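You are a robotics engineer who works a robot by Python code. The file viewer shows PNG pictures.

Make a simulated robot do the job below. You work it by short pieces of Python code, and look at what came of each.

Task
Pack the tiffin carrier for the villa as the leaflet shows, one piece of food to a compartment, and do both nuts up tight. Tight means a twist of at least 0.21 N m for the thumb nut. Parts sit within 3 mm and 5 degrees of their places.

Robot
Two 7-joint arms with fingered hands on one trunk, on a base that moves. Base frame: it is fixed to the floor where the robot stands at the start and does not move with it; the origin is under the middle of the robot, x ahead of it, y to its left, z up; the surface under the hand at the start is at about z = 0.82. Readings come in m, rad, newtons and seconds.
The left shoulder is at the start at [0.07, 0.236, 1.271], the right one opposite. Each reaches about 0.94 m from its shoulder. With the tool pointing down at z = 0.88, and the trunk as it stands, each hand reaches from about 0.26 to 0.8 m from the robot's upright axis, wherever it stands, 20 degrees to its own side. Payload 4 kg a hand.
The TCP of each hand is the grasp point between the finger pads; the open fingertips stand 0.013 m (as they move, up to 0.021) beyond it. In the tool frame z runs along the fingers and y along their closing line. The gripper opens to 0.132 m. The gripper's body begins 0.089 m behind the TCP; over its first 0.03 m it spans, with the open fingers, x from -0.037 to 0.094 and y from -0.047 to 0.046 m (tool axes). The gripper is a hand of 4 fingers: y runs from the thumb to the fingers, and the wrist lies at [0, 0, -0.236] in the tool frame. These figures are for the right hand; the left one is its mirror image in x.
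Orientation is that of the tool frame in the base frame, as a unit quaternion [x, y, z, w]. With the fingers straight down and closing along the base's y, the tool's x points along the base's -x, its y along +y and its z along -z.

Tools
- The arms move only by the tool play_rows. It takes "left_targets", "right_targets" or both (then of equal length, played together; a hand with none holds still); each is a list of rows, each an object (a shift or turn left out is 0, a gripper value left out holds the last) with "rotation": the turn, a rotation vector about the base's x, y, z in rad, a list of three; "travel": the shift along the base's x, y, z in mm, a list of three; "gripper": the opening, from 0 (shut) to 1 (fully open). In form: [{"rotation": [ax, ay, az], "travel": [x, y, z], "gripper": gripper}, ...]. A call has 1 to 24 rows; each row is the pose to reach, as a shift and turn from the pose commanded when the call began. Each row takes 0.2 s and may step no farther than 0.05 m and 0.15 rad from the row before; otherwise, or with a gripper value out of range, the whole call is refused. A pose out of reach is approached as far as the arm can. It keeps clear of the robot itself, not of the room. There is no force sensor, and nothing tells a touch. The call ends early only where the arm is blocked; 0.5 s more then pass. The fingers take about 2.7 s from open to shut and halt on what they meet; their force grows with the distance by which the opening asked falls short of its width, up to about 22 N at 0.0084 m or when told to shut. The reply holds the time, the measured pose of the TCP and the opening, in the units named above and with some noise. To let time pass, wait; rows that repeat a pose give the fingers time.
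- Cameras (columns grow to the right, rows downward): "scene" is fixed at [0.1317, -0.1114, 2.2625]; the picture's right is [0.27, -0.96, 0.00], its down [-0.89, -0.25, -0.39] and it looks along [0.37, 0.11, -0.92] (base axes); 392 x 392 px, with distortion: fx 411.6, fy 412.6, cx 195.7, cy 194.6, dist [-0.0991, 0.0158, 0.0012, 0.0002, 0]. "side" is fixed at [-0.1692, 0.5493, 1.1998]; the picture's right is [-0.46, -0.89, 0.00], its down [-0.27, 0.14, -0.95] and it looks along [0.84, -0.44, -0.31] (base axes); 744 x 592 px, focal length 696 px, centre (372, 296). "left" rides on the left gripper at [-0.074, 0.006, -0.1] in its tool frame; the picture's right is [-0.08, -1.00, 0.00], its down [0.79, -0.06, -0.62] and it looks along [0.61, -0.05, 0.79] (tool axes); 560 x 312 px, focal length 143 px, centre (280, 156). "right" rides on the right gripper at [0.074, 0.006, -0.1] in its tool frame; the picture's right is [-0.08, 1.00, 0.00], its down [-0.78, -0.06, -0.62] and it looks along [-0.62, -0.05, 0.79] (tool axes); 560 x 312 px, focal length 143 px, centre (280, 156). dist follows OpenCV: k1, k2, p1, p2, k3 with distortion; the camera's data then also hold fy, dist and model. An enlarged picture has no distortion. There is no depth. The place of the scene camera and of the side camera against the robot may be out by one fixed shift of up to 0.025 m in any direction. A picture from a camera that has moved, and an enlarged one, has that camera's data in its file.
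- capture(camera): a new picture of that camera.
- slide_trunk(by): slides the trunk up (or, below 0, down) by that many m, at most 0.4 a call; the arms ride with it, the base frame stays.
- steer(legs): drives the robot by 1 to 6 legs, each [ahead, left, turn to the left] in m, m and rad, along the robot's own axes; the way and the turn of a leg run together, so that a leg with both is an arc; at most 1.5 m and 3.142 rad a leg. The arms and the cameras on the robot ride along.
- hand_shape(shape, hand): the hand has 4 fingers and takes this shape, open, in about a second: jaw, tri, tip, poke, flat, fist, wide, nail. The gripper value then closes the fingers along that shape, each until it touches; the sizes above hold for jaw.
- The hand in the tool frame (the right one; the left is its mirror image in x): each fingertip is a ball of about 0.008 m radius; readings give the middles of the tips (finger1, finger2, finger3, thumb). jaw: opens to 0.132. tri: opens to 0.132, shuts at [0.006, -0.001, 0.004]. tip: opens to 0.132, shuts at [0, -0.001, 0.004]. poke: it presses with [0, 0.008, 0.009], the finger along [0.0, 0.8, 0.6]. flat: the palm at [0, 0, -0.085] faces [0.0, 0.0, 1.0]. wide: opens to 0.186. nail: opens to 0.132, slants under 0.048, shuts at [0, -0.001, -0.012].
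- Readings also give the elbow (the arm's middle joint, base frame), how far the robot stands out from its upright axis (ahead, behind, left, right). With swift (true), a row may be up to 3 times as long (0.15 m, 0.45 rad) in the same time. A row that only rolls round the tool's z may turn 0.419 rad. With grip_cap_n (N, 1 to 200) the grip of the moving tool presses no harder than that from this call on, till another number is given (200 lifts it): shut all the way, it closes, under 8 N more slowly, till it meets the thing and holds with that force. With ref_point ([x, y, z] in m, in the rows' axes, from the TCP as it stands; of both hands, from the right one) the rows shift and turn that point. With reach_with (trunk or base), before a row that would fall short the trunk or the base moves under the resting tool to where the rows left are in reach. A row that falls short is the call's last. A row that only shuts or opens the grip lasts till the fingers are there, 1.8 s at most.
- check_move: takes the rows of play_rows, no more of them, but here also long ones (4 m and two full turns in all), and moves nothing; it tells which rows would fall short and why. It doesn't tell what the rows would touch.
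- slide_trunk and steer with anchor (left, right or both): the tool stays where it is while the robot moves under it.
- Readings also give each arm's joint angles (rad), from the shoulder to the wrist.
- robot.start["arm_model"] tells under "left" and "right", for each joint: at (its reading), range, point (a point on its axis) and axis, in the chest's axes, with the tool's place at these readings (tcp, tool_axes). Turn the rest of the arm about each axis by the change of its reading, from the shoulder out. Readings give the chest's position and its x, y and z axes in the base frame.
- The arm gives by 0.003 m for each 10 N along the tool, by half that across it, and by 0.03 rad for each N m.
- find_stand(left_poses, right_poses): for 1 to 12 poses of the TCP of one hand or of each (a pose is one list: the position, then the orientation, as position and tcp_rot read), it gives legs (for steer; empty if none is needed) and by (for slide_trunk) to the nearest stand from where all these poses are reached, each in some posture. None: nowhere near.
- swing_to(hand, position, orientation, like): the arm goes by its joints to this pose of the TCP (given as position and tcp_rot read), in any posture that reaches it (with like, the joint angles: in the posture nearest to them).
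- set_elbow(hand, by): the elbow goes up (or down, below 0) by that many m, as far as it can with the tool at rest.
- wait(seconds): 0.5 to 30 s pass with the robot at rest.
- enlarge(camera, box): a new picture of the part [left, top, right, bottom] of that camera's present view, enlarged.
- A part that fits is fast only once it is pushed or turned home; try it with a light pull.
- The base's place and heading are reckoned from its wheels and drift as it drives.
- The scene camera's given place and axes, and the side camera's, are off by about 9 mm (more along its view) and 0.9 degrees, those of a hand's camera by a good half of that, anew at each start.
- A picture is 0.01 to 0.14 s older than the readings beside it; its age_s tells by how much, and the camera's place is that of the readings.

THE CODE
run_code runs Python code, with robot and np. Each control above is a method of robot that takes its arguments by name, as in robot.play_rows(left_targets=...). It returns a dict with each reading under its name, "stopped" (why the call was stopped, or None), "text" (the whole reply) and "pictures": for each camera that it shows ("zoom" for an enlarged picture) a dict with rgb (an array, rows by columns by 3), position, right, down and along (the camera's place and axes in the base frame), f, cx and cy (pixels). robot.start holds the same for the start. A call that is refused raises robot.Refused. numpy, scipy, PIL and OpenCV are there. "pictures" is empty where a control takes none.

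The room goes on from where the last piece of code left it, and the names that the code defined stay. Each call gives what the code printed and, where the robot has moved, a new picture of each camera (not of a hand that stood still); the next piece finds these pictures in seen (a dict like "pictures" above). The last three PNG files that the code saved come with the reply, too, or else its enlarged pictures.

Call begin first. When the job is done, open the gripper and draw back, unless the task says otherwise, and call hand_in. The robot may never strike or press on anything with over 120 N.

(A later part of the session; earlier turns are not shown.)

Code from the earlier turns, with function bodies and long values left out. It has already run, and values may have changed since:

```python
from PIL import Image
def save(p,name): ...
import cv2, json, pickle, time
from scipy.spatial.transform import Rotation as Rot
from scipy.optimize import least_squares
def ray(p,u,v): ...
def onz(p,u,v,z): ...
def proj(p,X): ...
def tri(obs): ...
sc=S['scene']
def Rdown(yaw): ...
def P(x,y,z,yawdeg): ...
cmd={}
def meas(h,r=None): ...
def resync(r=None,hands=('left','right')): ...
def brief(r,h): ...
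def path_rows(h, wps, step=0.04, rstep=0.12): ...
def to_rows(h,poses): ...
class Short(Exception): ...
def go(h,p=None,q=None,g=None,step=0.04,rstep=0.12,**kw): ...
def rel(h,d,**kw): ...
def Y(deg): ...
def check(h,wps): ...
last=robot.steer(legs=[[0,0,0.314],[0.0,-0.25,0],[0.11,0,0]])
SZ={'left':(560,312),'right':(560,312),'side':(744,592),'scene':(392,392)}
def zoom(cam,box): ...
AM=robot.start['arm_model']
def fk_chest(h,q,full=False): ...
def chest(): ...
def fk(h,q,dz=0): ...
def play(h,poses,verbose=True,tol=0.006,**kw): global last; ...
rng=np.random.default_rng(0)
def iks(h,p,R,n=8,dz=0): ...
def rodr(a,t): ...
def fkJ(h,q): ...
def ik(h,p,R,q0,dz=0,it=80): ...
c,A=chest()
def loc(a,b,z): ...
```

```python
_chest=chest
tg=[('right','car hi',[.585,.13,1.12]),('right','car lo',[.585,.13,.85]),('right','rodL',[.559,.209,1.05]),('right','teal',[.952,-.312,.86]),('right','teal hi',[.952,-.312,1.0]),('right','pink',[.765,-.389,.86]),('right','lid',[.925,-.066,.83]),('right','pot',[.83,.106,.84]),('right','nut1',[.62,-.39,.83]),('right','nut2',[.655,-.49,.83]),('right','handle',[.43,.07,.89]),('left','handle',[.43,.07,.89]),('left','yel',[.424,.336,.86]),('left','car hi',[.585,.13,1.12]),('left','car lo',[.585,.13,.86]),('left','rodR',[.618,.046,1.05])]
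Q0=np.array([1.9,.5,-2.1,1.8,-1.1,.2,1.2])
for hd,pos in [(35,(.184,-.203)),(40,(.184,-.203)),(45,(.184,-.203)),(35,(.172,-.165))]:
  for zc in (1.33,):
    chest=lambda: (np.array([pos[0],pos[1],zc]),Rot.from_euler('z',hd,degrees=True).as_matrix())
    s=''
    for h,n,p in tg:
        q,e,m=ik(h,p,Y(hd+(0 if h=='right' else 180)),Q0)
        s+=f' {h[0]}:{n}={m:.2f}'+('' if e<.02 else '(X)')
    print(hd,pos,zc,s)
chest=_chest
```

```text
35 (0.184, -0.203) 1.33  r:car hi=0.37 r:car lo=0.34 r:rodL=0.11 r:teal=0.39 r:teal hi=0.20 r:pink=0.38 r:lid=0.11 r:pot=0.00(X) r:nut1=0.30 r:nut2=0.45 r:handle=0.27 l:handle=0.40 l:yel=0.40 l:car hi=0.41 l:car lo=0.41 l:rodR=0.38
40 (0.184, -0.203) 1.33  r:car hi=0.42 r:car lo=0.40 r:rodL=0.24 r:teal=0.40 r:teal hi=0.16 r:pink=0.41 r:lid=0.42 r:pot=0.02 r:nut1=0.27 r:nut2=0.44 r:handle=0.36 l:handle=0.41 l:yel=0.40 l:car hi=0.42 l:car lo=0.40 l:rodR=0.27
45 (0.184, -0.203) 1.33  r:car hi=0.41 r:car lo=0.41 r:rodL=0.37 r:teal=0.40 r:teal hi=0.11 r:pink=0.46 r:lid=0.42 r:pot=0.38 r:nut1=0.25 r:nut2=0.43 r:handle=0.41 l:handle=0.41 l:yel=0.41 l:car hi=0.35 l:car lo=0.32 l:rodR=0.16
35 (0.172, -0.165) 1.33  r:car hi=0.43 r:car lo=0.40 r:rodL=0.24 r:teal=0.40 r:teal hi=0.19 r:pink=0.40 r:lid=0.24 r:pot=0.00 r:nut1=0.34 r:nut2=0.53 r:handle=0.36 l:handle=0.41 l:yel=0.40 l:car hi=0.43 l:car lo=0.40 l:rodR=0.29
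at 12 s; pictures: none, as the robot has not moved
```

```python
go('right',[0.68,-0.38,1.18],Y(18))
last=robot.steer(legs=[[0,0,0.42]]); resync(); print(brief(last,'right')); print(brief(last,'left')); print(last['robot x, y, heading'])
def swing(h,p,R,like=None):
    global last
    q,e,m=ik(h,p,R,Q0 if like is None else like); print('like',q,e,m)
    last=robot.swing_to(hand=h,position=[float(a) for a in p],orientation=[float(a) for a in R.as_quat()],like=[float(a) for a in q])
    cmd[h]=(np.array(p,float),R); print(brief(last,h))
    return last
r=swing('right',[0.72,-0.22,1.17],Y(42))
print(r['text'])
```

```text
NOTE ["right joints allow a turn about the tool's z of: [1.92, -4.014]"]
t=13.2 right p=[ 0.6758 -0.3806  1.1819] rpy=[ 0.    0.   18.06] w=0.1319 q=[-0.365  2.264  0.583  2.183 -1.248  0.578  1.038] stop=None err mm [-4.2 -0.6  1.9]
t=15.0 right p=[ 0.7062 -0.1626  1.1811] rpy=[-0.11  0.04 41.94] w=0.1319 q=[-0.367  2.267  0.585  2.182 -1.25   0.576  1.038] stop=None
t=15.0 left p=[0.2311 0.343  1.1999] rpy=[ -0.15  -0.21 126.41] w=0.1318 q=[ 2.852  1.026 -2.55   2.138 -1.471  0.562 -0.833] stop=None
[0.1782, -0.2027, 0.737]
like [ 2.7991  1.0961 -2.5386  2.2007 -1.4661  0.4843  0.878 ] 2.618455766672135e-15 0.0
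t=22.9 right p=[ 0.7201 -0.2197  1.1699] rpy=[-0.07  0.15 41.94] w=0.1319 q=[ 2.817  1.101 -2.543  2.21  -1.473  0.49   0.88 ] stop=None
time: 22.9
left_position: [0.2309, 0.3431, 1.1998]
left_tcp_rot: [0.893, -0.451, -0.001, -0.002]
left_grip_width: 0.1318
left_shape: jaw
left_fingertips: [[-0.0239, 0.0743, 0.005], [-0.0002, 0.0737, 0.0051], [0.0222, 0.0741, 0.0044], [-0.0001, -0.0767, 0.0038]]
left_joint angles: [2.85, 1.025, -2.55, 2.138, -1.471, 0.562, -0.833]
left_elbow: [-0.0572, 0.2857, 1.5099]
right_position: [0.7201, -0.2197, 1.1699]
right_tcp_rot: [-0.358, 0.934, -0.001, -0.001]
right_grip_width: 0.1319
right_shape: jaw
right_fingertips: [[0.0226, 0.075, 0.0051], [0.0004, 0.0747, 0.0041], [-0.023, 0.0742, 0.0053], [0.0003, -0.0753, 0.0038]]
right_joint angles: [2.817, 1.101, -2.543, 2.21, -1.473, 0.49, 0.88]
right_elbow: [0.6501, -0.5016, 1.485]
trunk travel left (down, up): [-0.81, 0.13]
robot x, y, heading: [0.1782, -0.2027, 0.736]
stands out: [0.491, 0.288, 0.607, 0.62]
chest position: [0.1837, -0.2032, 1.3307]
chest axes: [[0.7426, 0.6697, -0.0023], [-0.6697, 0.7426, 0.0001], [0.0017, 0.0015, 1.0]]
at 23 s; pictures: scene, right, left, side
```

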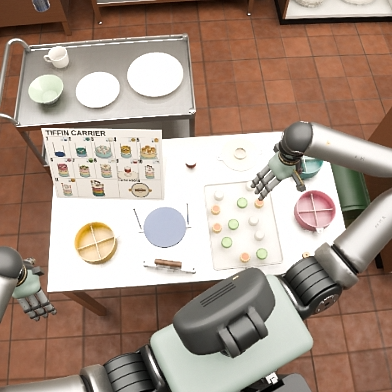

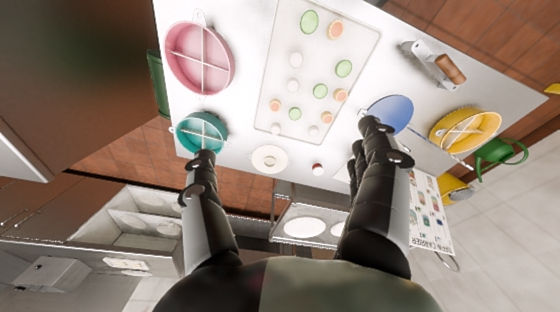

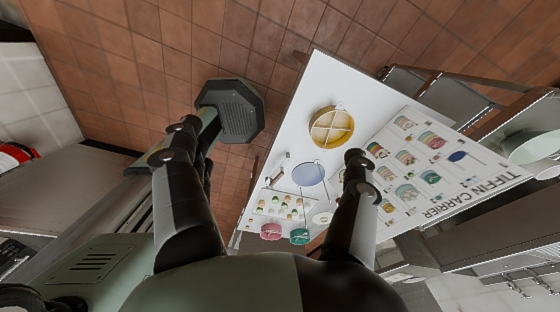

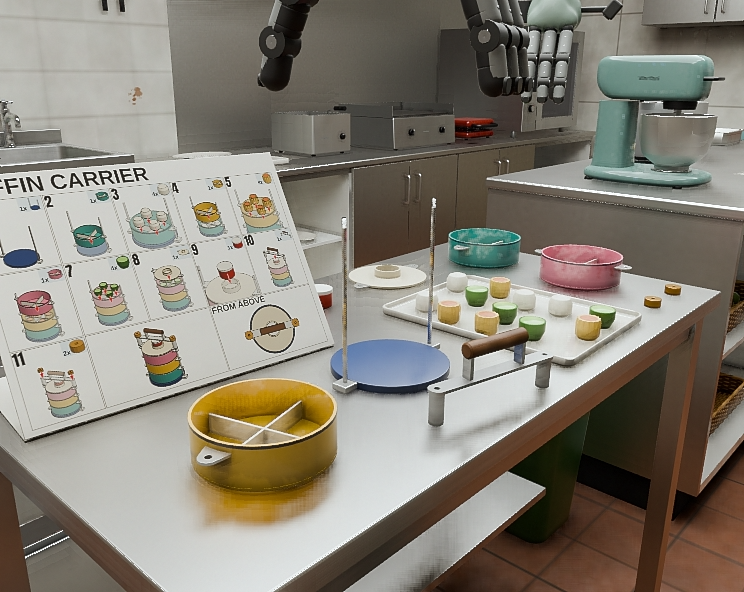

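```python
def big(p,name,s=2):
    im=Image.fromarray(np.asarray(p['rgb']).astype('uint8')); im.resize((im.width*s,im.height*s),Image.BICUBIC).save(name)
Z={}
Z['s1'],_=zoom('scene',[195,170,295,270]); big(Z['s1'],'a.png')
Z['s2'],_=zoom('scene',[125,190,210,275]); big(Z['s2'],'b.png')
Z['s3'],_=zoom('scene',[270,185,350,265]); big(Z['s3'],'c.png')
Z['s4'],_=zoom('scene',[64,210,129,275])
Z['s5'],_=zoom('scene',[180,120,260,200])
```

```text
at 23 s; pictures: a.png, b.png, c.png
```

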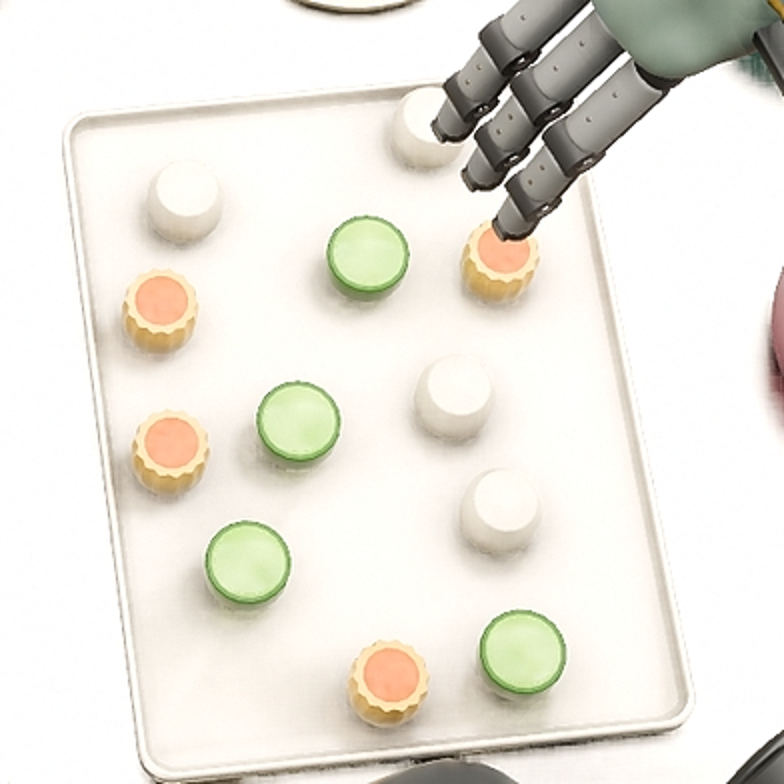

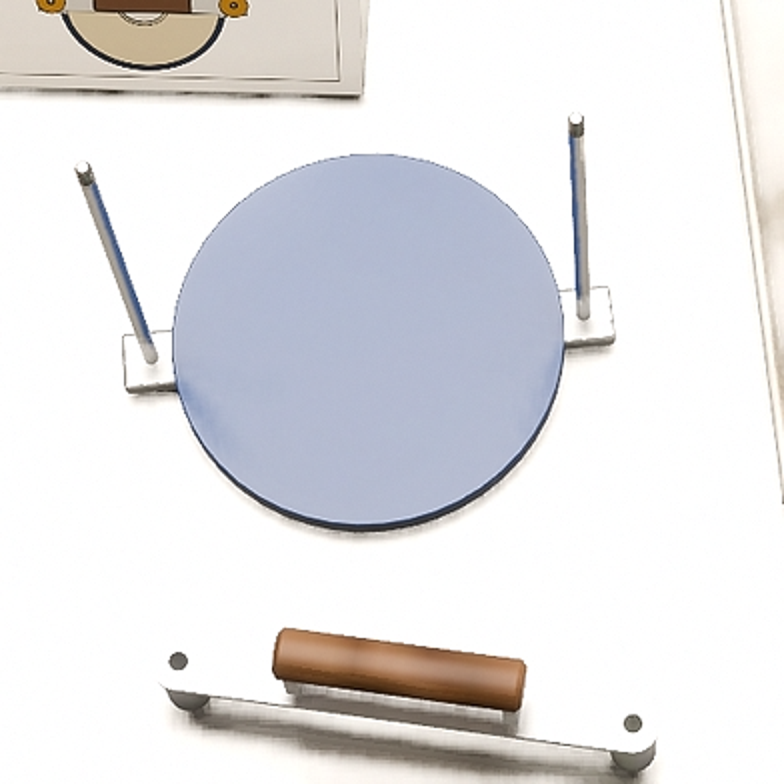

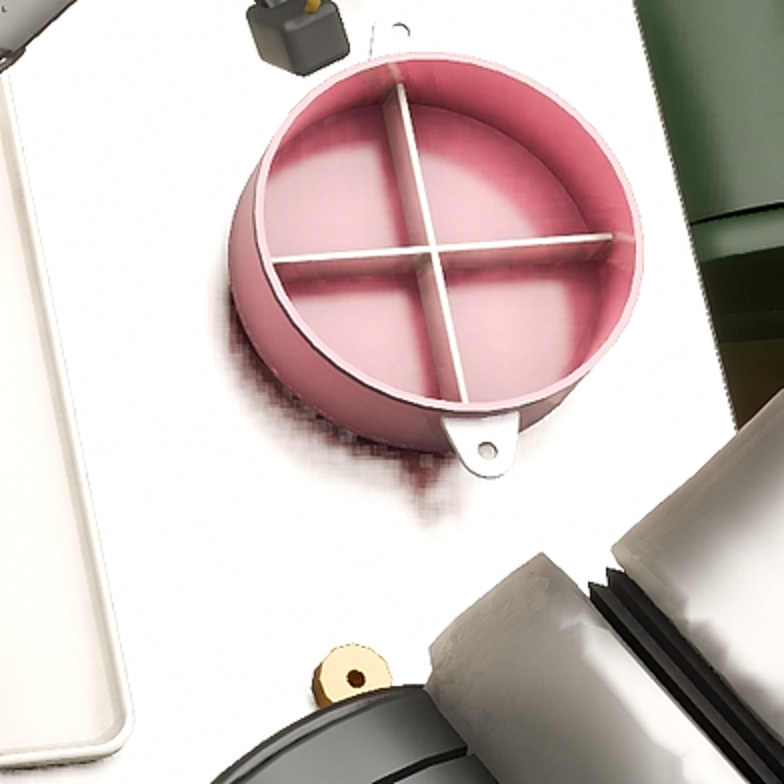

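```python
from PIL import ImageDraw
F={}
for n,(u,v) in dict(G1=(368,254),G2=(298,420),G3=(248,561),G4=(522,651),O1=(161,299),O2=(171,442),O3=(390,675),O4=(502,248),W1=(186,187),W2=(428,118),W3=(456,385),W4=(502,498)).items():
    F[n]=onz(Z['s1'],u/2,v/2,0.853)
F['HL']=onz(Z['s2'],89,330,.862);F['HR']=onz(Z['s2'],316.5,361,.862)
F['N1']=onz(Z['s3'],177.5,339,.832); F['N2']=onz(sc,332,253,.832)
for k in F: print(k,F[k])
def rectify(p,C,half,res=0.0002):
    n=int(round(2*half/res)); g=(np.arange(n)+.5)*res-half
    # picture: up = +x, left = +y
    X=np.stack([C[0]-g[:,None]+0*g[None,:],C[1]-g[None,:]+0*g[:,None],np.full((n,n),C[2])],-1)
    uv=proj(p,X.reshape(-1,3)).reshape(n,n,2).astype(np.float32)-0.5
    im=cv2.remap(np.asarray(p['rgb']).astype('uint8'),uv[...,0],uv[...,1],cv2.INTER_LINEAR,borderValue=(0,0,255))
    return im,X
def detect(p,name,C,half=0.035):
    im,X=rectify(p,C,half,0.00025); n=im.shape[0]
    f=cv2.GaussianBlur(im,(0,0),1.0).astype(float); r,g,b=f[...,0],f[...,1],f[...,2]; s=r+g+b+1
    if name[0]=='G': m=((g-b)/s>0.035)&((g-r)/s>0.012); 
    if name[0]=='G':
        if m.sum()<500: return None,im
        th=np.percentile(s[m],75); m&=s>0.82*th; rr=(0.012,0.018)
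    elif name[0]=='O': m=((r-g)>0.9*(g-b)+3)&((r-b)/s>0.08); rr=(0.008,0.013)
    else:
        bg=cv2.medianBlur(s.astype(np.float32).__truediv__(3).astype('uint8'),51).astype(float)*3
        m=(s<0.62*bg); rr=(0.002,0.0045)
    m=cv2.morphologyEx(m.astype('uint8'),cv2.MORPH_OPEN,np.ones((3,3)))
    cs,_=cv2.findContours(m,cv2.RETR_LIST,cv2.CHAIN_APPROX_NONE); best=None
    for c_ in cs:
        if len(c_)<20: continue
        (cx,cy),(a,b_),ang=cv2.fitEllipse(c_); rad=(a+b_)/4*0.00025
        if not(rr[0]<rad<rr[1]) or max(a,b_)/min(a,b_)>1.25: continue
        d=np.hypot(c_[:,0,0]-cx,c_[:,0,1]-cy)
        if d.std()>max(0.05*d.mean(),1.0): continue
        dist=np.hypot(cx-n/2,cy-n/2)
        if best is None or dist<best[0]: best=(dist,cx,cy,rad,c_)
    if best is None: return None,im
    _,cx,cy,rad,c_=best; im=im.copy(); cv2.drawContours(im,[c_],-1,(255,0,0),1)
    Pt=np.array([C[0]+half-(cy+.5)*0.00025,C[1]+half-(cx+.5)*0.00025,C[2]])
    return (proj(p,Pt)[0],rad),im
def sheet(ims,name,cols=6,sz=160):
    rows=(len(ims)+cols-1)//cols; S_=Image.new('RGB',(cols*sz,max(1,rows)*sz))
    for i,(lab,im) in enumerate(ims):
        I=Image.fromarray(im).resize((sz,sz),Image.LANCZOS); ImageDraw.Draw(I).text((2,2),lab,fill=(0,0,255)); S_.paste(I,(i%cols*sz,i//cols*sz))
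    S_.save(name)
OBS=[]; VIEWS=[]
CAL={k:np.zeros(6) for k in SZ}
def frame(p): return np.array([p['right'],p['down'],p['along']]).T
def corr(p,cam):
    d=CAL[cam]; M=frame(p); q=dict(p); q['position']=np.array(p['position'])+M@d[:3]
    M2=M@Rot.from_rotvec(d[3:]).as_matrix(); q['right'],q['down'],q['along']=M2.T; return q
def zoom_at(cam,X,base=None,k=6):
    base=base or robot.capture(camera=cam)['pictures'][cam]
    u,v=proj(corr(base,cam),X)[0]; W,H=SZ[cam]; w=W/k;h=H/k
    return zoom(cam,[u-w/2,v-h/2,u+w/2,v+h/2])[0]
def avgpose(ps):
    pos=np.mean([p['position'] for p in ps],0); R=Rot.from_matrix([frame(p) for p in ps]).mean().as_matrix(); return pos,R
def view(cam,names,ims=None):
    base=robot.capture(camera=cam)['pictures'][cam]; W,H=SZ[cam]; ps=[base]; vi=len(VIEWS); got=[]
    for n in names:
        cb=corr(base,cam); u,v=proj(cb,F[n])[0]; dep=(F[n]-cb['position'])@cb['along']
        if dep<=0.03 or not(8<u<W-8 and 8<v<H-8): continue
        size=(0.03 if n[0] in 'GO' else 0.02)*base['f']/dep*2.4
        k=np.clip(H/size,2,6)
        p=zoom_at(cam,F[n],base,k); ps.append(p)
        d,im=detect(corr(p,cam),n,F[n],0.035 if n[0] in 'GO' else 0.022)
        if ims is not None: ims.append((f'{vi}{cam[:2]} {n}'+('' if d else ' X'),im))
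        if d:
            (u,v),rad=d; OBS.append((vi,n,np.array([(u-p['cx'])/p['f'],(v-p['cy'])/p['f'],1.]))); got.append(n)
    VIEWS.append((cam,)+avgpose(ps)); print(vi,cam,got, 'pos sd mm',np.std([p['position'] for p in ps],0)*1000)
NAMES=[n for n in F if n[0]!='W']
ims=[]; view('scene',NAMES,ims); view('side',NAMES,ims); view('right',NAMES,ims); sheet(ims,'a.png')
```

```text
G1 [ 0.7198 -0.1241  0.853 ]
G2 [ 0.6302 -0.1118  0.853 ]
G3 [ 0.5582 -0.106   0.853 ]
G4 [ 0.551 -0.235  0.853]
O1 [ 0.6711 -0.0354  0.853 ]
O2 [ 0.6038 -0.0578  0.853 ]
O3 [ 0.524  -0.1802  0.853 ]
O4 [ 0.74   -0.1846  0.853 ]
W1 [ 0.7298 -0.0324  0.853 ]
W2 [ 0.7965 -0.1358  0.853 ]
W3 [ 0.6669 -0.1786  0.853 ]
W4 [ 0.6189 -0.211   0.853 ]
HL [0.4084 0.1525 0.862 ]
HR [ 0.4323 -0.0191  0.862 ]
N1 [ 0.5943 -0.3935  0.832 ]
N2 [ 0.6261 -0.482   0.832 ]
0 scene ['G1', 'G2', 'G3', 'G4', 'O1', 'O2', 'O3', 'HL', 'HR', 'N1'] pos sd mm [0. 0. 0.]
1 side ['G2', 'G3', 'G4', 'O3', 'HR'] pos sd mm [0. 0. 0.]
2 right [] pos sd mm [0. 0. 0.]
at 23 s; pictures: a.png
```

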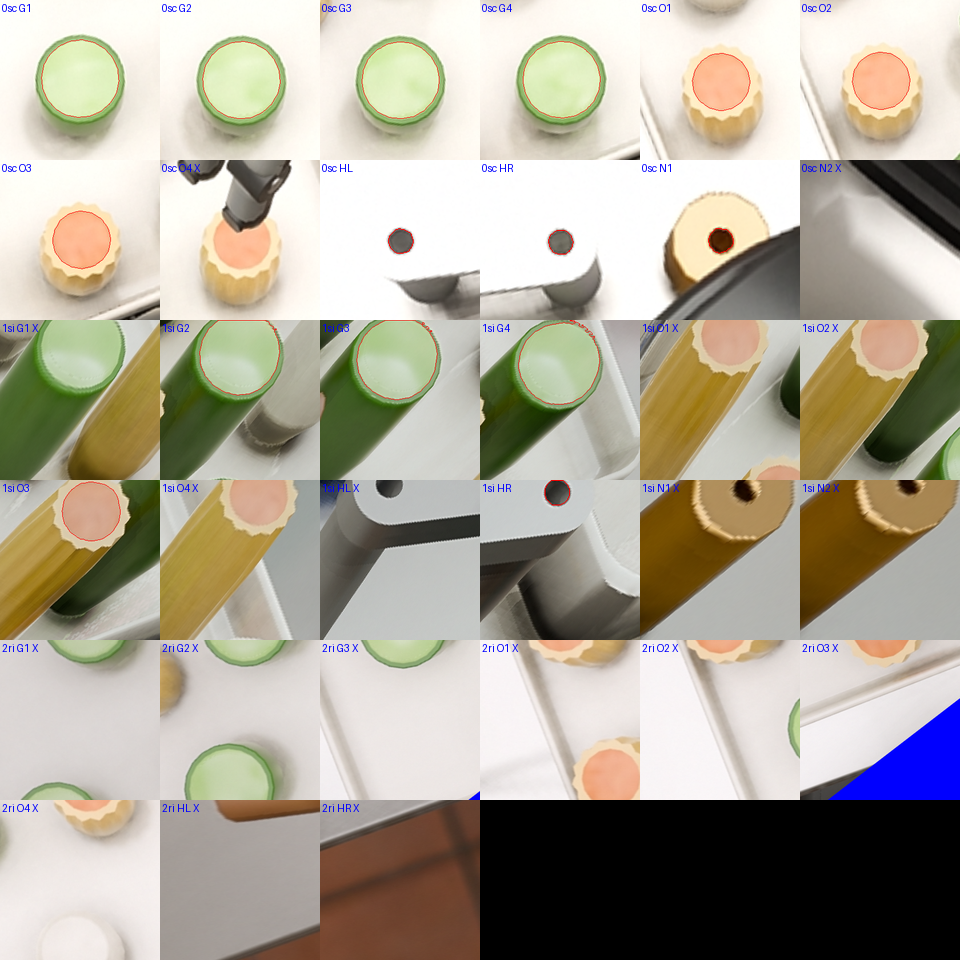

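```python
OBS[:]=[o for o in OBS if o[0]==0]; del VIEWS[1:]
for n in F: F[n]=F[n]+[0.02,-0.003,0]
ims=[]; view('side',NAMES,ims)
for n in F: F[n]=F[n]+[0.02,0.002,0]
view('right',NAMES,ims)
def BA(verbose=True):
    names=sorted(set(o[1] for o in OBS)); cams=list(SZ); nv=len(VIEWS)
    ni={n:i for i,n in enumerate(names)}
    vi=np.array([o[0] for o in OBS]); fi=np.array([ni[o[1]] for o in OBS]); D=np.array([o[2]/np.linalg.norm(o[2]) for o in OBS])
    ci=np.array([cams.index(v[0]) for v in VIEWS]); VP=np.array([v[1] for v in VIEWS]); VR=np.array([v[2] for v in VIEWS])
    sig={'left':(.006,.012),'right':(.006,.012),'side':(.025,.02),'scene':(.025,.02)}
    sg=np.array([[sig[c_][0]]*3+[sig[c_][1]]*3 for c_ in cams])
    vs=np.array([[.0004]*3+[.0012]*3 if v[0] in('left','right') else [1e-5]*6 for v in VIEWS])
    def res(x,raw=False):
        C=x[:24].reshape(4,6); V=x[24:24+6*nv].reshape(nv,6); X=x[24+6*nv:].reshape(-1,3)
        d=C[ci]+V; pos=VP+np.einsum('nij,nj->ni',VR,d[:,:3]); R=VR@Rot.from_rotvec(d[:,3:]).as_matrix()
        dw=np.einsum('nij,nj->ni',R[vi],D); e=np.cross(X[fi]-pos[vi],dw)
        if raw: return np.linalg.norm(e,axis=1)
        return np.r_[e.ravel()/0.0003,(C/sg).ravel(),(V/vs).ravel(),((X-np.array([F[n] for n in names]))/0.1).ravel()]
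    x0=np.r_[np.array([CAL[c_] for c_ in cams]).ravel(),np.zeros(6*nv),np.array([F[n] for n in names]).ravel()]
    s=least_squares(res,x0,loss='soft_l1',f_scale=2.0,x_scale=0.001)
    x=s.x; cov=np.linalg.inv(s.jac.T@s.jac); sd_=np.sqrt(np.diag(cov))
    for i,c_ in enumerate(cams):
        CAL[c_]=x[6*i:6*i+6]
        if verbose: print(c_,np.round(CAL[c_]*1000,1),'+-',np.round(sd_[6*i:6*i+6]*1000,1))
    X=x[24+6*nv:].reshape(-1,3)
    for n in names: F[n]=X[ni[n]]
    e=res(x,True)
    if verbose:
        print('rms mm',np.sqrt((e**2).mean())*1000,[(OBS[i][:2],round(e[i]*1000,1)) for i in np.argsort(-e)[:6]])
        for n in names: print(n,F[n],np.round(sd_[24+6*nv:].reshape(-1,3)[ni[n]]*1000,1))
        print('view offs',np.round(x[24:24+6*nv].reshape(nv,6)*1000,1)[2:])
go('right',[0.72,-0.22,1.02],Y(20)); last=robot.wait(seconds=0.5)
view('right',NAMES,ims); sheet(ims,'a.png',8,120)
BA()
```

```text
1 side ['G1', 'G2', 'G3', 'G4', 'O1', 'O2', 'O3', 'O4', 'HL', 'HR'] pos sd mm [0. 0. 0.]
2 right ['G1', 'G2', 'G3', 'G4', 'O1', 'O3', 'HL', 'HR'] pos sd mm [0. 0. 0.]
NOTE ["right joints allow a turn about the tool's z of: [1.745, -4.189]"]
t=24.2 right p=[ 0.7218 -0.2202  1.0199] rpy=[-0.15 -0.21 20.04] w=0.1319 q=[ 2.325  1.241 -2.436  2.231 -1.325  0.087  1.286] stop=None err mm [ 1.8 -0.2 -0.1]
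3 right ['G1', 'G2', 'G3', 'O2', 'O4'] pos sd mm [0. 0. 0.]
left [0. 0. 0. 0. 0. 0.] +- [ 6.  6.  6. 12. 12. 12.]
right [-1.7 -7.4 -5.5  2.8 -1.9 -5.8] +- [4.  5.4 5.5 7.1 7.2 8.4]
side [-2.5  4.7 16.6  1.9  2.  -6.3] +- [10.1 10.2  8.7  7.   8.3  9.1]
scene [  2.   -7.7 -11.5  15.    9.2   4.1] +- [13.6 13.8 10.6  9.2  8.9  8.8]
rms mm 0.055179796713052155 [((3, 'G1'), np.float64(0.1)), ((0, 'G3'), np.float64(0.1)), ((3, 'O2'), np.float64(0.1)), ((0, 'O2'), np.float64(0.1)), ((1, 'G3'), np.float64(0.1)), ((0, 'O1'), np.float64(0.1))]
G1 [ 0.7597 -0.1339  0.8456] [3.5 3.4 7.2]
G2 [ 0.6671 -0.1212  0.8454] [3.4 3.4 7.1]
G3 [ 0.5931 -0.1143  0.8454] [3.4 3.4 7.2]
G4 [ 0.5851 -0.2464  0.8456] [3.4 3.3 7.3]
HL [0.4412 0.1498 0.8551] [4.8 4.8 7.5]
HR [ 0.464  -0.0249  0.8555] [3.9 4.  7.3]
N1 [ 0.626  -0.4067  0.8317] [31.9 19.3 93. ]
O1 [ 0.7077 -0.0435  0.8482] [3.6 3.6 7.2]
O2 [ 0.6392 -0.0658  0.8481] [3.5 3.5 7.1]
O3 [ 0.557  -0.1901  0.8483] [3.4 3.4 7.2]
O4 [ 0.7778 -0.1967  0.8485] [3.6 3.4 7.2]
view offs [[-0.1 -0.   0.   0.  -0.4  0.3]
 [ 0.1 -0.  -0.  -0.   0.4 -0.3]]
at 25 s; pictures: scene, right, side, a.png
```

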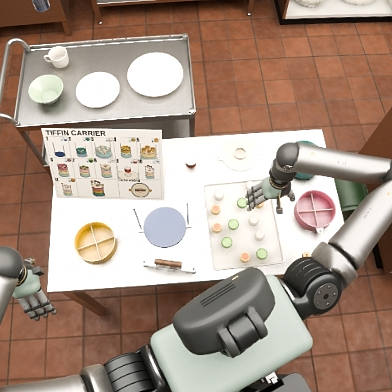

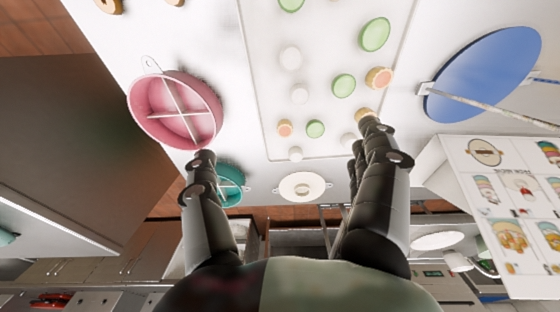

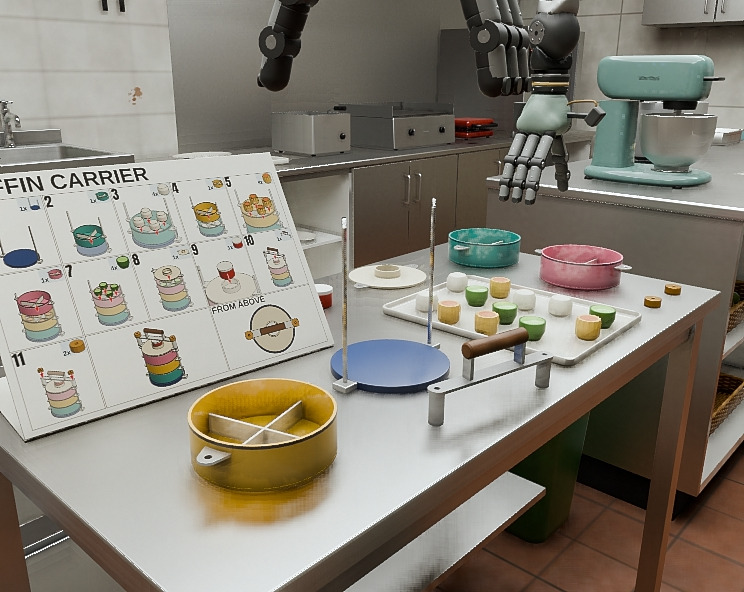

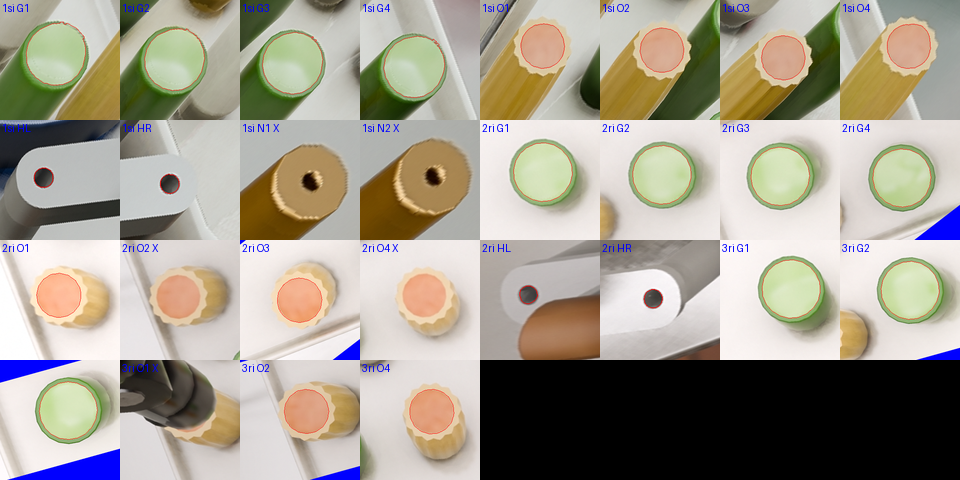

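```python
def play(h,poses,verbose=True,tol=0.006,**kw):
    global last
    for i in range(0,len(poses),24):
        ch=poses[i:i+24]
        r=robot.play_rows(**{h+'_targets':to_rows(h,ch)},**kw); last=r
        cmd[h]=(ch[-1][0].copy(),ch[-1][1])
        p,q=meas(h)
        extra=[l for l in r['text'].split('\n') if not l.startswith(('time','left_','right_','trunk travel','robot x','stands out','chest')) and 'joints allow' not in l]
        if extra: print('NOTE',extra)
        if r['stopped'] or np.linalg.norm(p-cmd[h][0])>tol or (q*cmd[h][1].inv()).magnitude()>0.05 or any('short' in e for e in extra):
            print('SHORT',brief(r,h),'err',p-cmd[h][0]); resync(r,[h]); raise Short(r['stopped'])
    if verbose:
        print(brief(r,h),'err mm',np.round((p-cmd[h][0])*1000,1))
    return r
def wait(s=0.5):
    global last
    last=robot.wait(seconds=s); return last
def sync(h,n=3):
    ps=[];qs=[]
    for i in range(n):
        wait(0.5); p,q=meas(h); ps.append(p); qs.append(q.as_quat())
    cmd[h]=(np.mean(ps,0),Rot.from_quat(qs).mean()); return np.array(ps),Rot.from_quat(qs)
ps,qs=sync('right',6); print(ps.std(0),(qs*cmd['right'][1].inv()).as_rotvec().std(0))
def T_(yaw,rx=0,ry=0): return Rot.from_euler('xy',[rx,ry],degrees=True)*Y(yaw)
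ims=[]
for p,R in [([.66,-.25,.98],T_(-30)),([.66,-.22,.98],T_(40,0,-22)),([.66,-.20,.98],T_(90,22,0)),([.66,-.20,.98],T_(130)),([.70,-.22,1.0],T_(190)),([.70,-.24,1.0],T_(190,-15,15)),([.70,-.30,1.03],T_(110,-12,0))]:
    try:
        go('right',p,R,rstep=0.14); wait(0.5); view('right',NAMES,ims)
    except Short: pass
sheet(ims,'a.png',10,100); BA()
```

```text
[0. 0. 0.] [0. 0. 0.]
t=29.6 right p=[ 0.6572 -0.2491  0.9806] rpy=[  0.     0.   -29.91] w=0.1319 q=[ 2.152  1.379 -2.353  2.426 -1.349 -0.089  2.251] stop=None err mm [-2.8  0.9  0.6]
4 right ['G2', 'G4', 'N1'] pos sd mm [0. 0. 0.]
NOTE ['right hand out of reach, approached as far as the arm can: row 6 (row 6: joint 4, 5 at its end (1 is at the shoulder); short by 0.002 m and 0.07 rad)']
SHORT t=31.7 right p=[ 0.659  -0.2326  0.9788] rpy=[ -5.1  -10.9    8.67] w=0.1319 q=[ 1.904  1.169 -2.143  2.519 -1.461 -0.29   1.918] stop=None err [-0.001  -0.0126 -0.0012]
NOTE ['right hand out of reach, approached as far as the arm can: row 1 (row 1: joint 4, 5 at its end (1 is at the shoulder); short by 0.002 m and 0.07 rad)']
SHORT t=32.3 right p=[ 0.6611 -0.2306  0.9784] rpy=[ -4.74 -10.93  11.99] w=0.1319 q=[ 1.831  1.199 -2.082  2.508 -1.463 -0.326  1.827] stop=None err [ 0.0011 -0.0306 -0.0016]
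t=35.6 right p=[ 0.6596 -0.199   0.9805] rpy=[  0.2   -0.16 130.56] w=0.1319 q=[ 1.934  1.206 -2.136  2.358 -1.321 -0.065 -0.438] stop=None err mm [-0.4  1.   0.5]
5 right ['G1', 'G2', 'G3', 'G4', 'O3', 'HL', 'HR'] pos sd mm [0. 0. 0.]
t=38.1 right p=[ 0.6999 -0.2192  0.9998] rpy=[   0.19   -0.48 -169.67] w=0.1319 q=[ 1.997  1.297 -2.117  2.265 -1.4    0.005 -1.649] stop=None err mm [-0.1  0.8 -0.2]
6 right ['G1', 'G2', 'G3', 'G4', 'O2', 'O3', 'O4', 'HL', 'N2'] pos sd mm [0. 0. 0.]
t=40.2 right p=[ 0.7013 -0.24    0.9994] rpy=[  12.26  -17.62 -169.52] w=0.1319 q=[ 2.054  1.025 -2.325  1.983 -1.442  0.358 -1.799] stop=None err mm [ 1.3  0.  -0.6]
7 right ['G2', 'G3', 'G4', 'O3', 'HL', 'HR', 'N1', 'N2'] pos sd mm [0. 0. 0.]
NOTE ['right hand out of reach, approached as far as the arm can: row 10 (row 10: joint 3, 5 at its end (1 is at the shoulder); short by 0.008 m and 0.14 rad)']
SHORT t=43.2 right p=[ 0.7011 -0.2856  1.0227] rpy=[  8.97   7.19 125.63] w=0.1319 q=[ 2.398  1.239 -2.539  2.264 -1.473  0.145 -0.557] stop=None err [ 0.0011  0.0144 -0.0073]
left [0. 0. 0. 0. 0. 0.] +- [ 6.  6.  6. 12. 12. 12.]
right [ -2.5  -1.2 -10.7   4.    0.6  -1.8] +- [0.5 1.3 1.6 1.5 3.3 3.3]
side [-7.5 -6.  14.4 -0.7  5.1 -6.7] +- [5.2 3.  4.7 2.4 4.4 3.3]
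scene [  0.6 -19.6 -20.2  10.5   9.8   6.8] +- [7.8 7.8 5.7 5.1 5.2 4.1]
rms mm 0.09895109854752718 [((4, 'G4'), np.float64(0.2)), ((4, 'G2'), np.float64(0.2)), ((7, 'G2'), np.float64(0.2)), ((7, 'HL'), np.float64(0.2)), ((6, 'HL'), np.float64(0.2)), ((7, 'G3'), np.float64(0.1))]
G1 [ 0.761  -0.1333  0.8534] [0.6 0.6 2.1]
G2 [ 0.6685 -0.1203  0.8535] [0.6 0.5 2. ]
G3 [ 0.5944 -0.1133  0.8536] [0.7 0.6 2. ]
G4 [ 0.5861 -0.2455  0.8539] [0.5 0.5 2. ]
HL [0.4429 0.1517 0.864 ] [2.  1.8 2.1]
HR [ 0.4654 -0.0233  0.8643] [1.3 1.2 2.1]
N1 [ 0.6278 -0.4071  0.8359] [0.9 0.9 2.1]
N2 [ 0.6631 -0.4963  0.8374] [2.3 4.9 4.4]
O1 [ 0.7092 -0.0426  0.8562] [0.9 0.8 2.1]
O2 [ 0.6406 -0.0648  0.8564] [0.8 0.7 2.1]
O3 [ 0.558  -0.189   0.8568] [0.6 0.6 2. ]
O4 [ 0.7789 -0.1961  0.8563] [0.5 0.6 2.1]
view offs [[-0.5  0.1 -0.  -0.1 -2.   0.2]
 [ 0.1 -0.1 -0.   0.1  0.5 -0.3]
 [ 0.3 -0.3  0.1  0.4  0.8 -0.2]
 [ 0.  -0.  -0.3 -0.   0.1 -0.4]
 [ 0.5  0.   0.1 -0.5 -0.2  0.9]
 [-0.5  0.2  0.1  0.1  0.4 -0.2]]
at 43 s; pictures: scene, right, side, a.png
```

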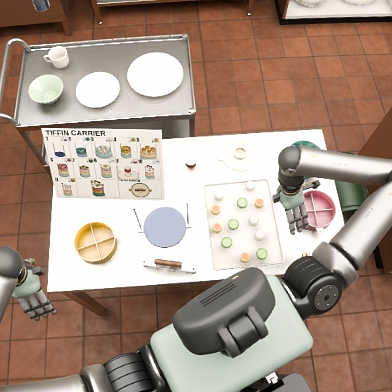

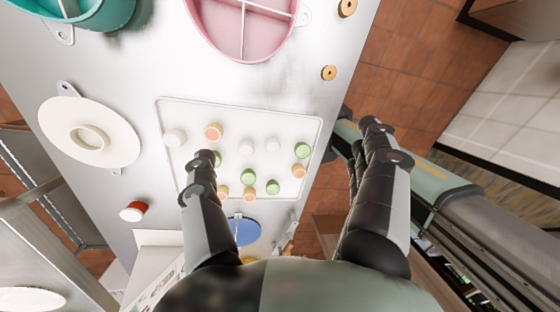

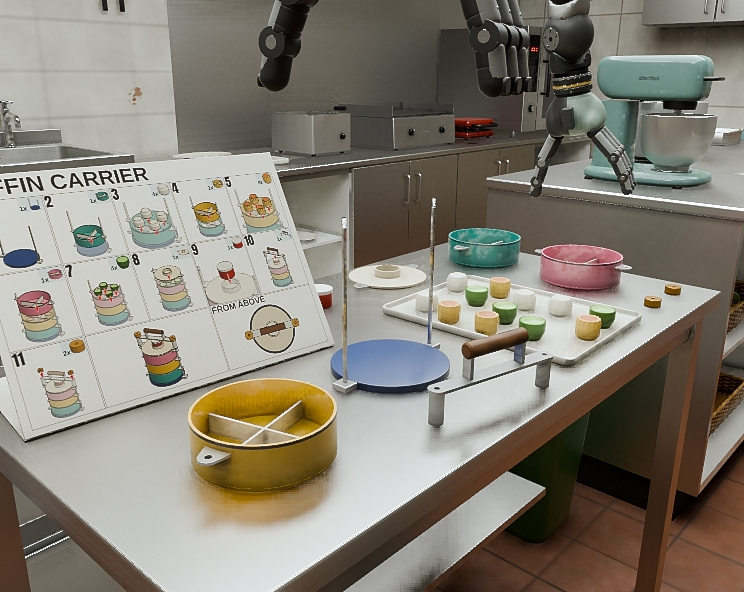

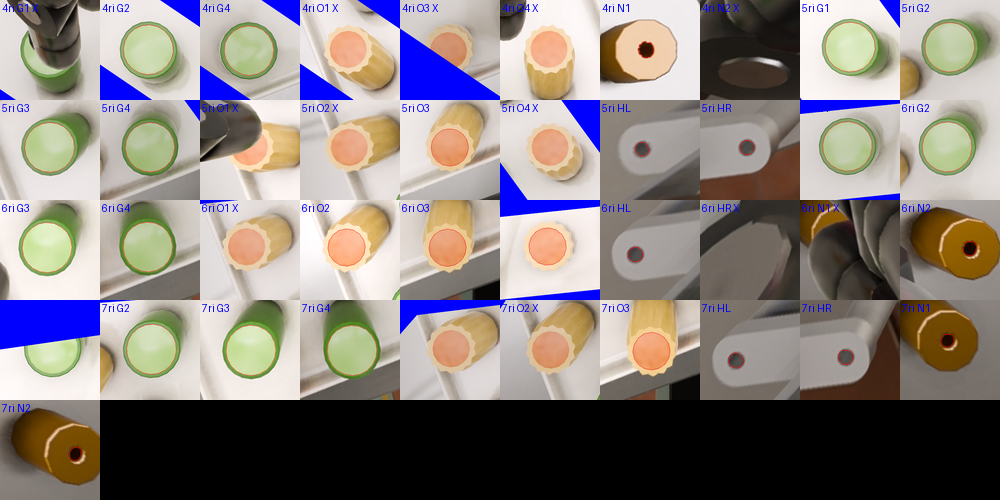

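```python
go('right',[0.78,-0.40,1.02],Y(60),rstep=0.14)
ims=[]
wait(); view('right',NAMES,ims)
for p,R in [([.36,.28,1.14],T_(130)),([.50,.10,1.12],T_(110)),([.58,.04,1.11],T_(170)),([.62,.04,1.11],T_(80,-15,0)),([.62,.05,1.11],T_(10)),([.58,.10,1.13],T_(60,10,-15))]:
    try:
        go('left',p,R,rstep=0.14); wait(0.5); view('left',NAMES,ims)
    except Short: pass
sheet(ims,'a.png',10,100); BA()
```

```text
NOTE ['right hand out of reach, approached as far as the arm can: row 1 (row 1: joint 3, 5 at its end (1 is at the shoulder); short by 0.015 m and 0.105 rad)']
SHORT t=43.9 right p=[ 0.7012 -0.2863  1.0219] rpy=[  8.66   7.25 124.85] w=0.1319 q=[ 2.398  1.244 -2.539  2.26  -1.475  0.141 -0.55 ] stop=None err [-0.0788  0.1137  0.0019]
Traceback (most recent call last):
  File "code17", line 2, in <module>
    go('right',[0.78,-0.40,1.02],Y(60),rstep=0.14)
    ~~^^^^^^^^^^^^^^^^^^^^^^^^^^^^^^^^^^^^^^^^^^^^
  File "code6", line 45, in go
    return play(h,path_rows(h,[(p,q,g)],step,rstep),**kw)
  File "code16", line 12, in play
    print('SHORT',brief(r,h),'err',p-cmd[h][0]); resync(r,[h]); raise Short(r['stopped'])
                                                                ^^^^^^^^^^^^^^^^^^^^^^^^^
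Short: None
at 44 s; pictures: scene, side
```

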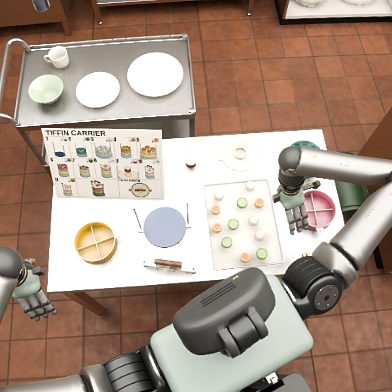

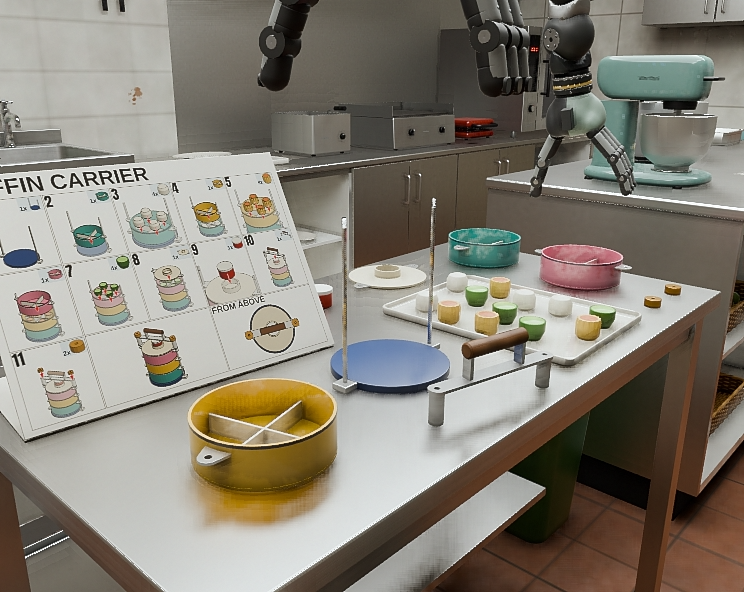

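```python
QA=np.array([1.5,.8,-2.0,1.7,-1.1,0,1.2]); QB=np.array([-.8,2.2,.5,2.1,-1,.2,1.3])
def mapm(h,z,dz,q0,yaw,xs,ys):
    print(h,'z',z,'dz',dz,'y:',ys)
    for x in xs:
        s=''
        for y in ys:
            q,e,m=ik(h,[x,y,z],Y(yaw),q0,dz,it=50); s+=(f' {m:4.2f}' if e<.02 else '  -  ')
        print(f'{x:.2f}',s)
xs=[1.0,.9,.8,.7,.6,.5]; ys=[.2,.1,0,-.1,-.2,-.3,-.4,-.5]
for z,dz in [(.86,0),(.98,0),(1.1,0),(.86,.1),(.98,.1),(1.1,.1)]: mapm('right',z,dz,QA,42,xs,ys)
```

```text
right z 0.86 dz 0 y: [0.2, 0.1, 0, -0.1, -0.2, -0.3, -0.4, -0.5]
1.00   -    -    -    -   0.30 0.41 0.43 0.31
0.90   -    -   0.38 0.40 0.40 0.40 0.41 0.44
0.80   -   0.37 0.40 0.40 0.39 0.39 0.42 0.48
0.70  0.24 0.39 0.40 0.39 0.37 0.39 0.42 0.52
0.60  0.31 0.40 0.40 0.37 0.24 0.15 0.16 0.27
0.50  0.23 0.39 0.39 0.26 0.06  -    -   0.10
right z 0.98 dz 0 y: [0.2, 0.1, 0, -0.1, -0.2, -0.3, -0.4, -0.5]
1.00   -    -    -   0.02 0.23 0.21 0.17 0.16
0.90   -    -   0.28 0.27 0.23 0.15 0.05 0.02
0.80   -   0.31 0.32 0.28 0.19 0.06 0.07 0.27
0.70  0.31 0.36 0.34 0.29 0.17 0.00 0.23 0.33
0.60  0.35 0.39 0.37 0.21 0.00  -    -   0.05
0.50  0.26 0.41 0.33 0.03  -    -    -    -  
right z 1.1 dz 0 y: [0.2, 0.1, 0, -0.1, -0.2, -0.3, -0.4, -0.5]
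1.00   -    -    -    -   0.07 0.03 0.00  -  
0.90   -    -   0.18 0.16 0.08 0.00  -   0.43
0.80   -   0.26 0.25 0.19 0.05  -   0.38 0.34
0.70  0.27 0.33 0.31 0.22 0.05  -   0.15 0.20
0.60  0.35 0.39 0.36 0.14  -    -    -    -  
0.50  0.27 0.43 0.26  -    -    -    -    -  
right z 0.86 dz 0.1 y: [0.2, 0.1, 0, -0.1, -0.2, -0.3, -0.4, -0.5]
1.00   -    -    -    -    -   0.06 0.11  -  
0.90   -    -    -   0.53 0.57 0.58 0.59 0.59
0.80   -   0.05 0.50 0.53 0.58 0.60 0.60 0.58
0.70   -   0.46 0.49 0.52 0.58 0.60 0.59 0.54
0.60  0.15 0.44 0.47 0.49 0.50 0.41 0.41 0.50
0.50  0.16 0.41 0.42 0.43 0.35 0.26 0.26 0.36
right z 0.98 dz 0.1 y: [0.2, 0.1, 0, -0.1, -0.2, -0.3, -0.4, -0.5]
1.00   -    -    -    -   0.35 0.38 0.38 0.34
0.90   -    -   0.36 0.38 0.37 0.36 0.35 0.37
0.80   -   0.36 0.38 0.38 0.35 0.34 0.35 0.40
0.70  0.27 0.38 0.39 0.37 0.33 0.33 0.38 0.48
0.60  0.32 0.39 0.39 0.36 0.19 0.10 0.11 0.23
0.50  0.24 0.39 0.39 0.21 0.01  -    -   0.05
right z 1.1 dz 0.1 y: [0.2, 0.1, 0, -0.1, -0.2, -0.3, -0.4, -0.5]
1.00   -    -    -   0.02 0.20 0.18 0.14 0.11
0.90   -    -   0.26 0.25 0.20 0.11 0.00 0.03
0.80   -   0.30 0.31 0.26 0.17 0.00 0.11 0.29
0.70  0.31 0.35 0.34 0.27 0.15 0.18 0.20 0.31
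0.60  0.35 0.39 0.37 0.19  -    -    -   0.03
0.50  0.27 0.41 0.31 0.00  -    -    -    -
at 44 s; pictures: none, as the robot has not moved
```

```python
def trunk(by,**kw):
    global last
    last=robot.slide_trunk(by=by,**kw); wait(); resync(); print('chest',last['chest position'],last['stopped'])
trunk(0.09)
go('right',[0.74,-0.25,1.03],Y(125))
go('right',[0.82,-0.34,1.0],Y(60),rstep=0.14)
ims=[]
wait(); view('right',NAMES,ims)
go('left',[.33,.30,1.18],Y(126))
for p,R in [([.50,.10,1.12],T_(110)),([.58,.04,1.11],T_(170)),([.62,.04,1.11],T_(80,-15,0)),([.62,.05,1.11],T_(10)),([.58,.10,1.13],T_(60,10,-15))]:
    try:
        go('left',p,R,rstep=0.14); wait(0.5); view('left',NAMES,ims)
    except Short: pass
sheet(ims,'a.png',10,100); BA()
```

```text
chest [0.1826, -0.2031, 1.4205] None
t=47.7 right p=[ 0.7395 -0.2509  1.0298] rpy=[  0.05   0.15 124.82] w=0.1319 q=[ 2.025  1.337 -2.358  2.11  -1.22  -0.089 -0.726] stop=None err mm [-0.5 -0.9 -0.2]
t=50.0 right p=[ 0.8203 -0.3424  0.9985] rpy=[-0.06 -0.1  59.9 ] w=0.1319 q=[ 1.904  1.51  -2.255  1.803 -1.22  -0.061 -0.037] stop=None err mm [ 0.3 -2.4 -1.5]
8 right ['G3', 'G4', 'O3', 'HL', 'HR'] pos sd mm [0. 0. 0.]
t=52.3 left p=[0.3301 0.303  1.1794] rpy=[  0.15   0.21 125.9 ] w=0.1319 q=[ 2.358  0.846 -2.339  2.135 -1.194  0.349 -0.52 ] stop=None err mm [ 0.1  3.  -0.6]
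t=54.3 left p=[0.5007 0.1013 1.1191] rpy=[  0.     0.   109.79] w=0.1319 q=[ 2.021  0.188 -2.035  1.951 -1.061  0.274 -0.227] stop=None err mm [ 0.7  1.3 -0.9]
9 left ['G1', 'G2', 'G3', 'G4', 'O1', 'O2', 'O3', 'O4', 'HR', 'N1'] pos sd mm [0. 0. 0.]
t=56.9 left p=[0.5783 0.0428 1.1088] rpy=[ -0.11  -0.01 170.24] w=0.1319 q=[ 1.866 -0.049 -1.894  1.618 -1.22   0.276  0.761] stop=None err mm [-1.7  2.8 -1.2]
10 left ['G1', 'G2', 'G3', 'G4', 'O1', 'O2', 'O3', 'HR', 'N1', 'N2'] pos sd mm [0. 0. 0.]
t=60.2 left p=[0.6187 0.0417 1.1087] rpy=[-2.43 14.71 79.46] w=0.1319 q=[ 1.96  -0.061 -2.147  1.47  -0.778  0.613 -0.822] stop=None err mm [-1.3  1.7 -1.3]
11 left ['G1', 'G2', 'G3', 'G4', 'O1', 'O3', 'O4', 'HR', 'N2'] pos sd mm [0. 0. 0.]
t=63.0 left p=[0.6195 0.0518 1.1105] rpy=[-0.09  0.24  9.76] w=0.1319 q=[ 2.03  -0.199 -2.164  1.477 -0.916  0.51  -1.995] stop=None err mm [-0.5  1.8  0.5]
12 left ['G1', 'G2', 'G3', 'G4', 'O1', 'O2', 'O3', 'O4', 'HL', 'HR', 'N1', 'N2'] pos sd mm [0. 0. 0.]
t=65.3 left p=[0.58   0.1012 1.1294] rpy=[ -8.46 -16.07  62.59] w=0.1319 q=[ 2.026  0.058 -2.021  1.892 -1.065 -0.01  -0.995] stop=None err mm [ 0.   1.2 -0.6]
13 left ['G2', 'G3', 'G4', 'O1', 'O2', 'O3', 'HL', 'HR', 'N1'] pos sd mm [0. 0. 0.]
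left [  1.6  -1.1 -10.9   0.4   1.    2.6] +- [0.4 0.9 1.  1.1 1.  1.4]
right [-1.8 -1.9 -9.8  4.2 -3.   1. ] +- [0.3 0.9 0.9 1.3 1.2 1.1]
side [-11.2  -6.   19.4  -0.3   9.   -3.2] +- [1.7 2.  2.1 1.5 1.6 1.8]
scene [ -0.4 -17.8 -15.   12.3  11.5  11.6] +- [6.3 5.8 2.5 3.8 4.2 1.5]
rms mm 0.10179628503566128 [((4, 'N1'), np.float64(0.2)), ((2, 'HL'), np.float64(0.2)), ((12, 'HL'), np.float64(0.2)), ((8, 'G4'), np.float64(0.2)), ((10, 'HR'), np.float64(0.2)), ((4, 'G4'), np.float64(0.2))]
G1 [ 0.7616 -0.134   0.8529] [0.3 0.3 1.3]
G2 [ 0.6693 -0.1205  0.8529] [0.2 0.2 1.3]
G3 [ 0.5955 -0.1132  0.8529] [0.3 0.3 1.3]
G4 [ 0.5865 -0.2451  0.853 ] [0.3 0.3 1.3]
HL [0.4457 0.1516 0.8635] [0.6 0.6 1.3]
HR [ 0.4673 -0.0229  0.8636] [0.4 0.4 1.3]
N1 [ 0.6274 -0.4065  0.8348] [0.4 0.5 1.3]
N2 [ 0.6614 -0.4975  0.8347] [0.5 0.9 1.4]
O1 [ 0.7104 -0.0434  0.8558] [0.3 0.3 1.3]
O2 [ 0.6418 -0.0652  0.8558] [0.3 0.3 1.3]
O3 [ 0.5588 -0.1886  0.8559] [0.3 0.3 1.3]
O4 [ 0.7791 -0.1967  0.8559] [0.3 0.3 1.3]
view offs [[-0.7  0.1  0.1 -0.4 -2.2  0.4]
 [-0.   0.1  0.1 -0.5 -0.1 -0.1]
 [ 0.4 -0.2  0.3  0.2  1.2  0.2]
 [-0.2 -0.1 -0.3 -0.2 -0.5 -0.5]
 [ 0.6 -0.   0.2 -0.2 -0.1  1.2]
 [-0.7  0.1  0.   0.3 -0.2 -1.1]
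 [ 0.5 -0.  -0.5  1.   1.6 -0.1]
 [-0.   0.4 -0.1 -1.   0.7 -0.4]
 [ 0.6 -0.1 -0.4  0.5  0.6 -0. ]
 [-0.3  0.1  0.4 -0.  -1.3 -0.4]
 [-0.  -0.5  0.2  1.3  0.3  1. ]
 [-0.2  0.1 -0.1 -0.7 -0.3 -0.1]]
at 66 s; pictures: scene, right, left, side, a.png
```

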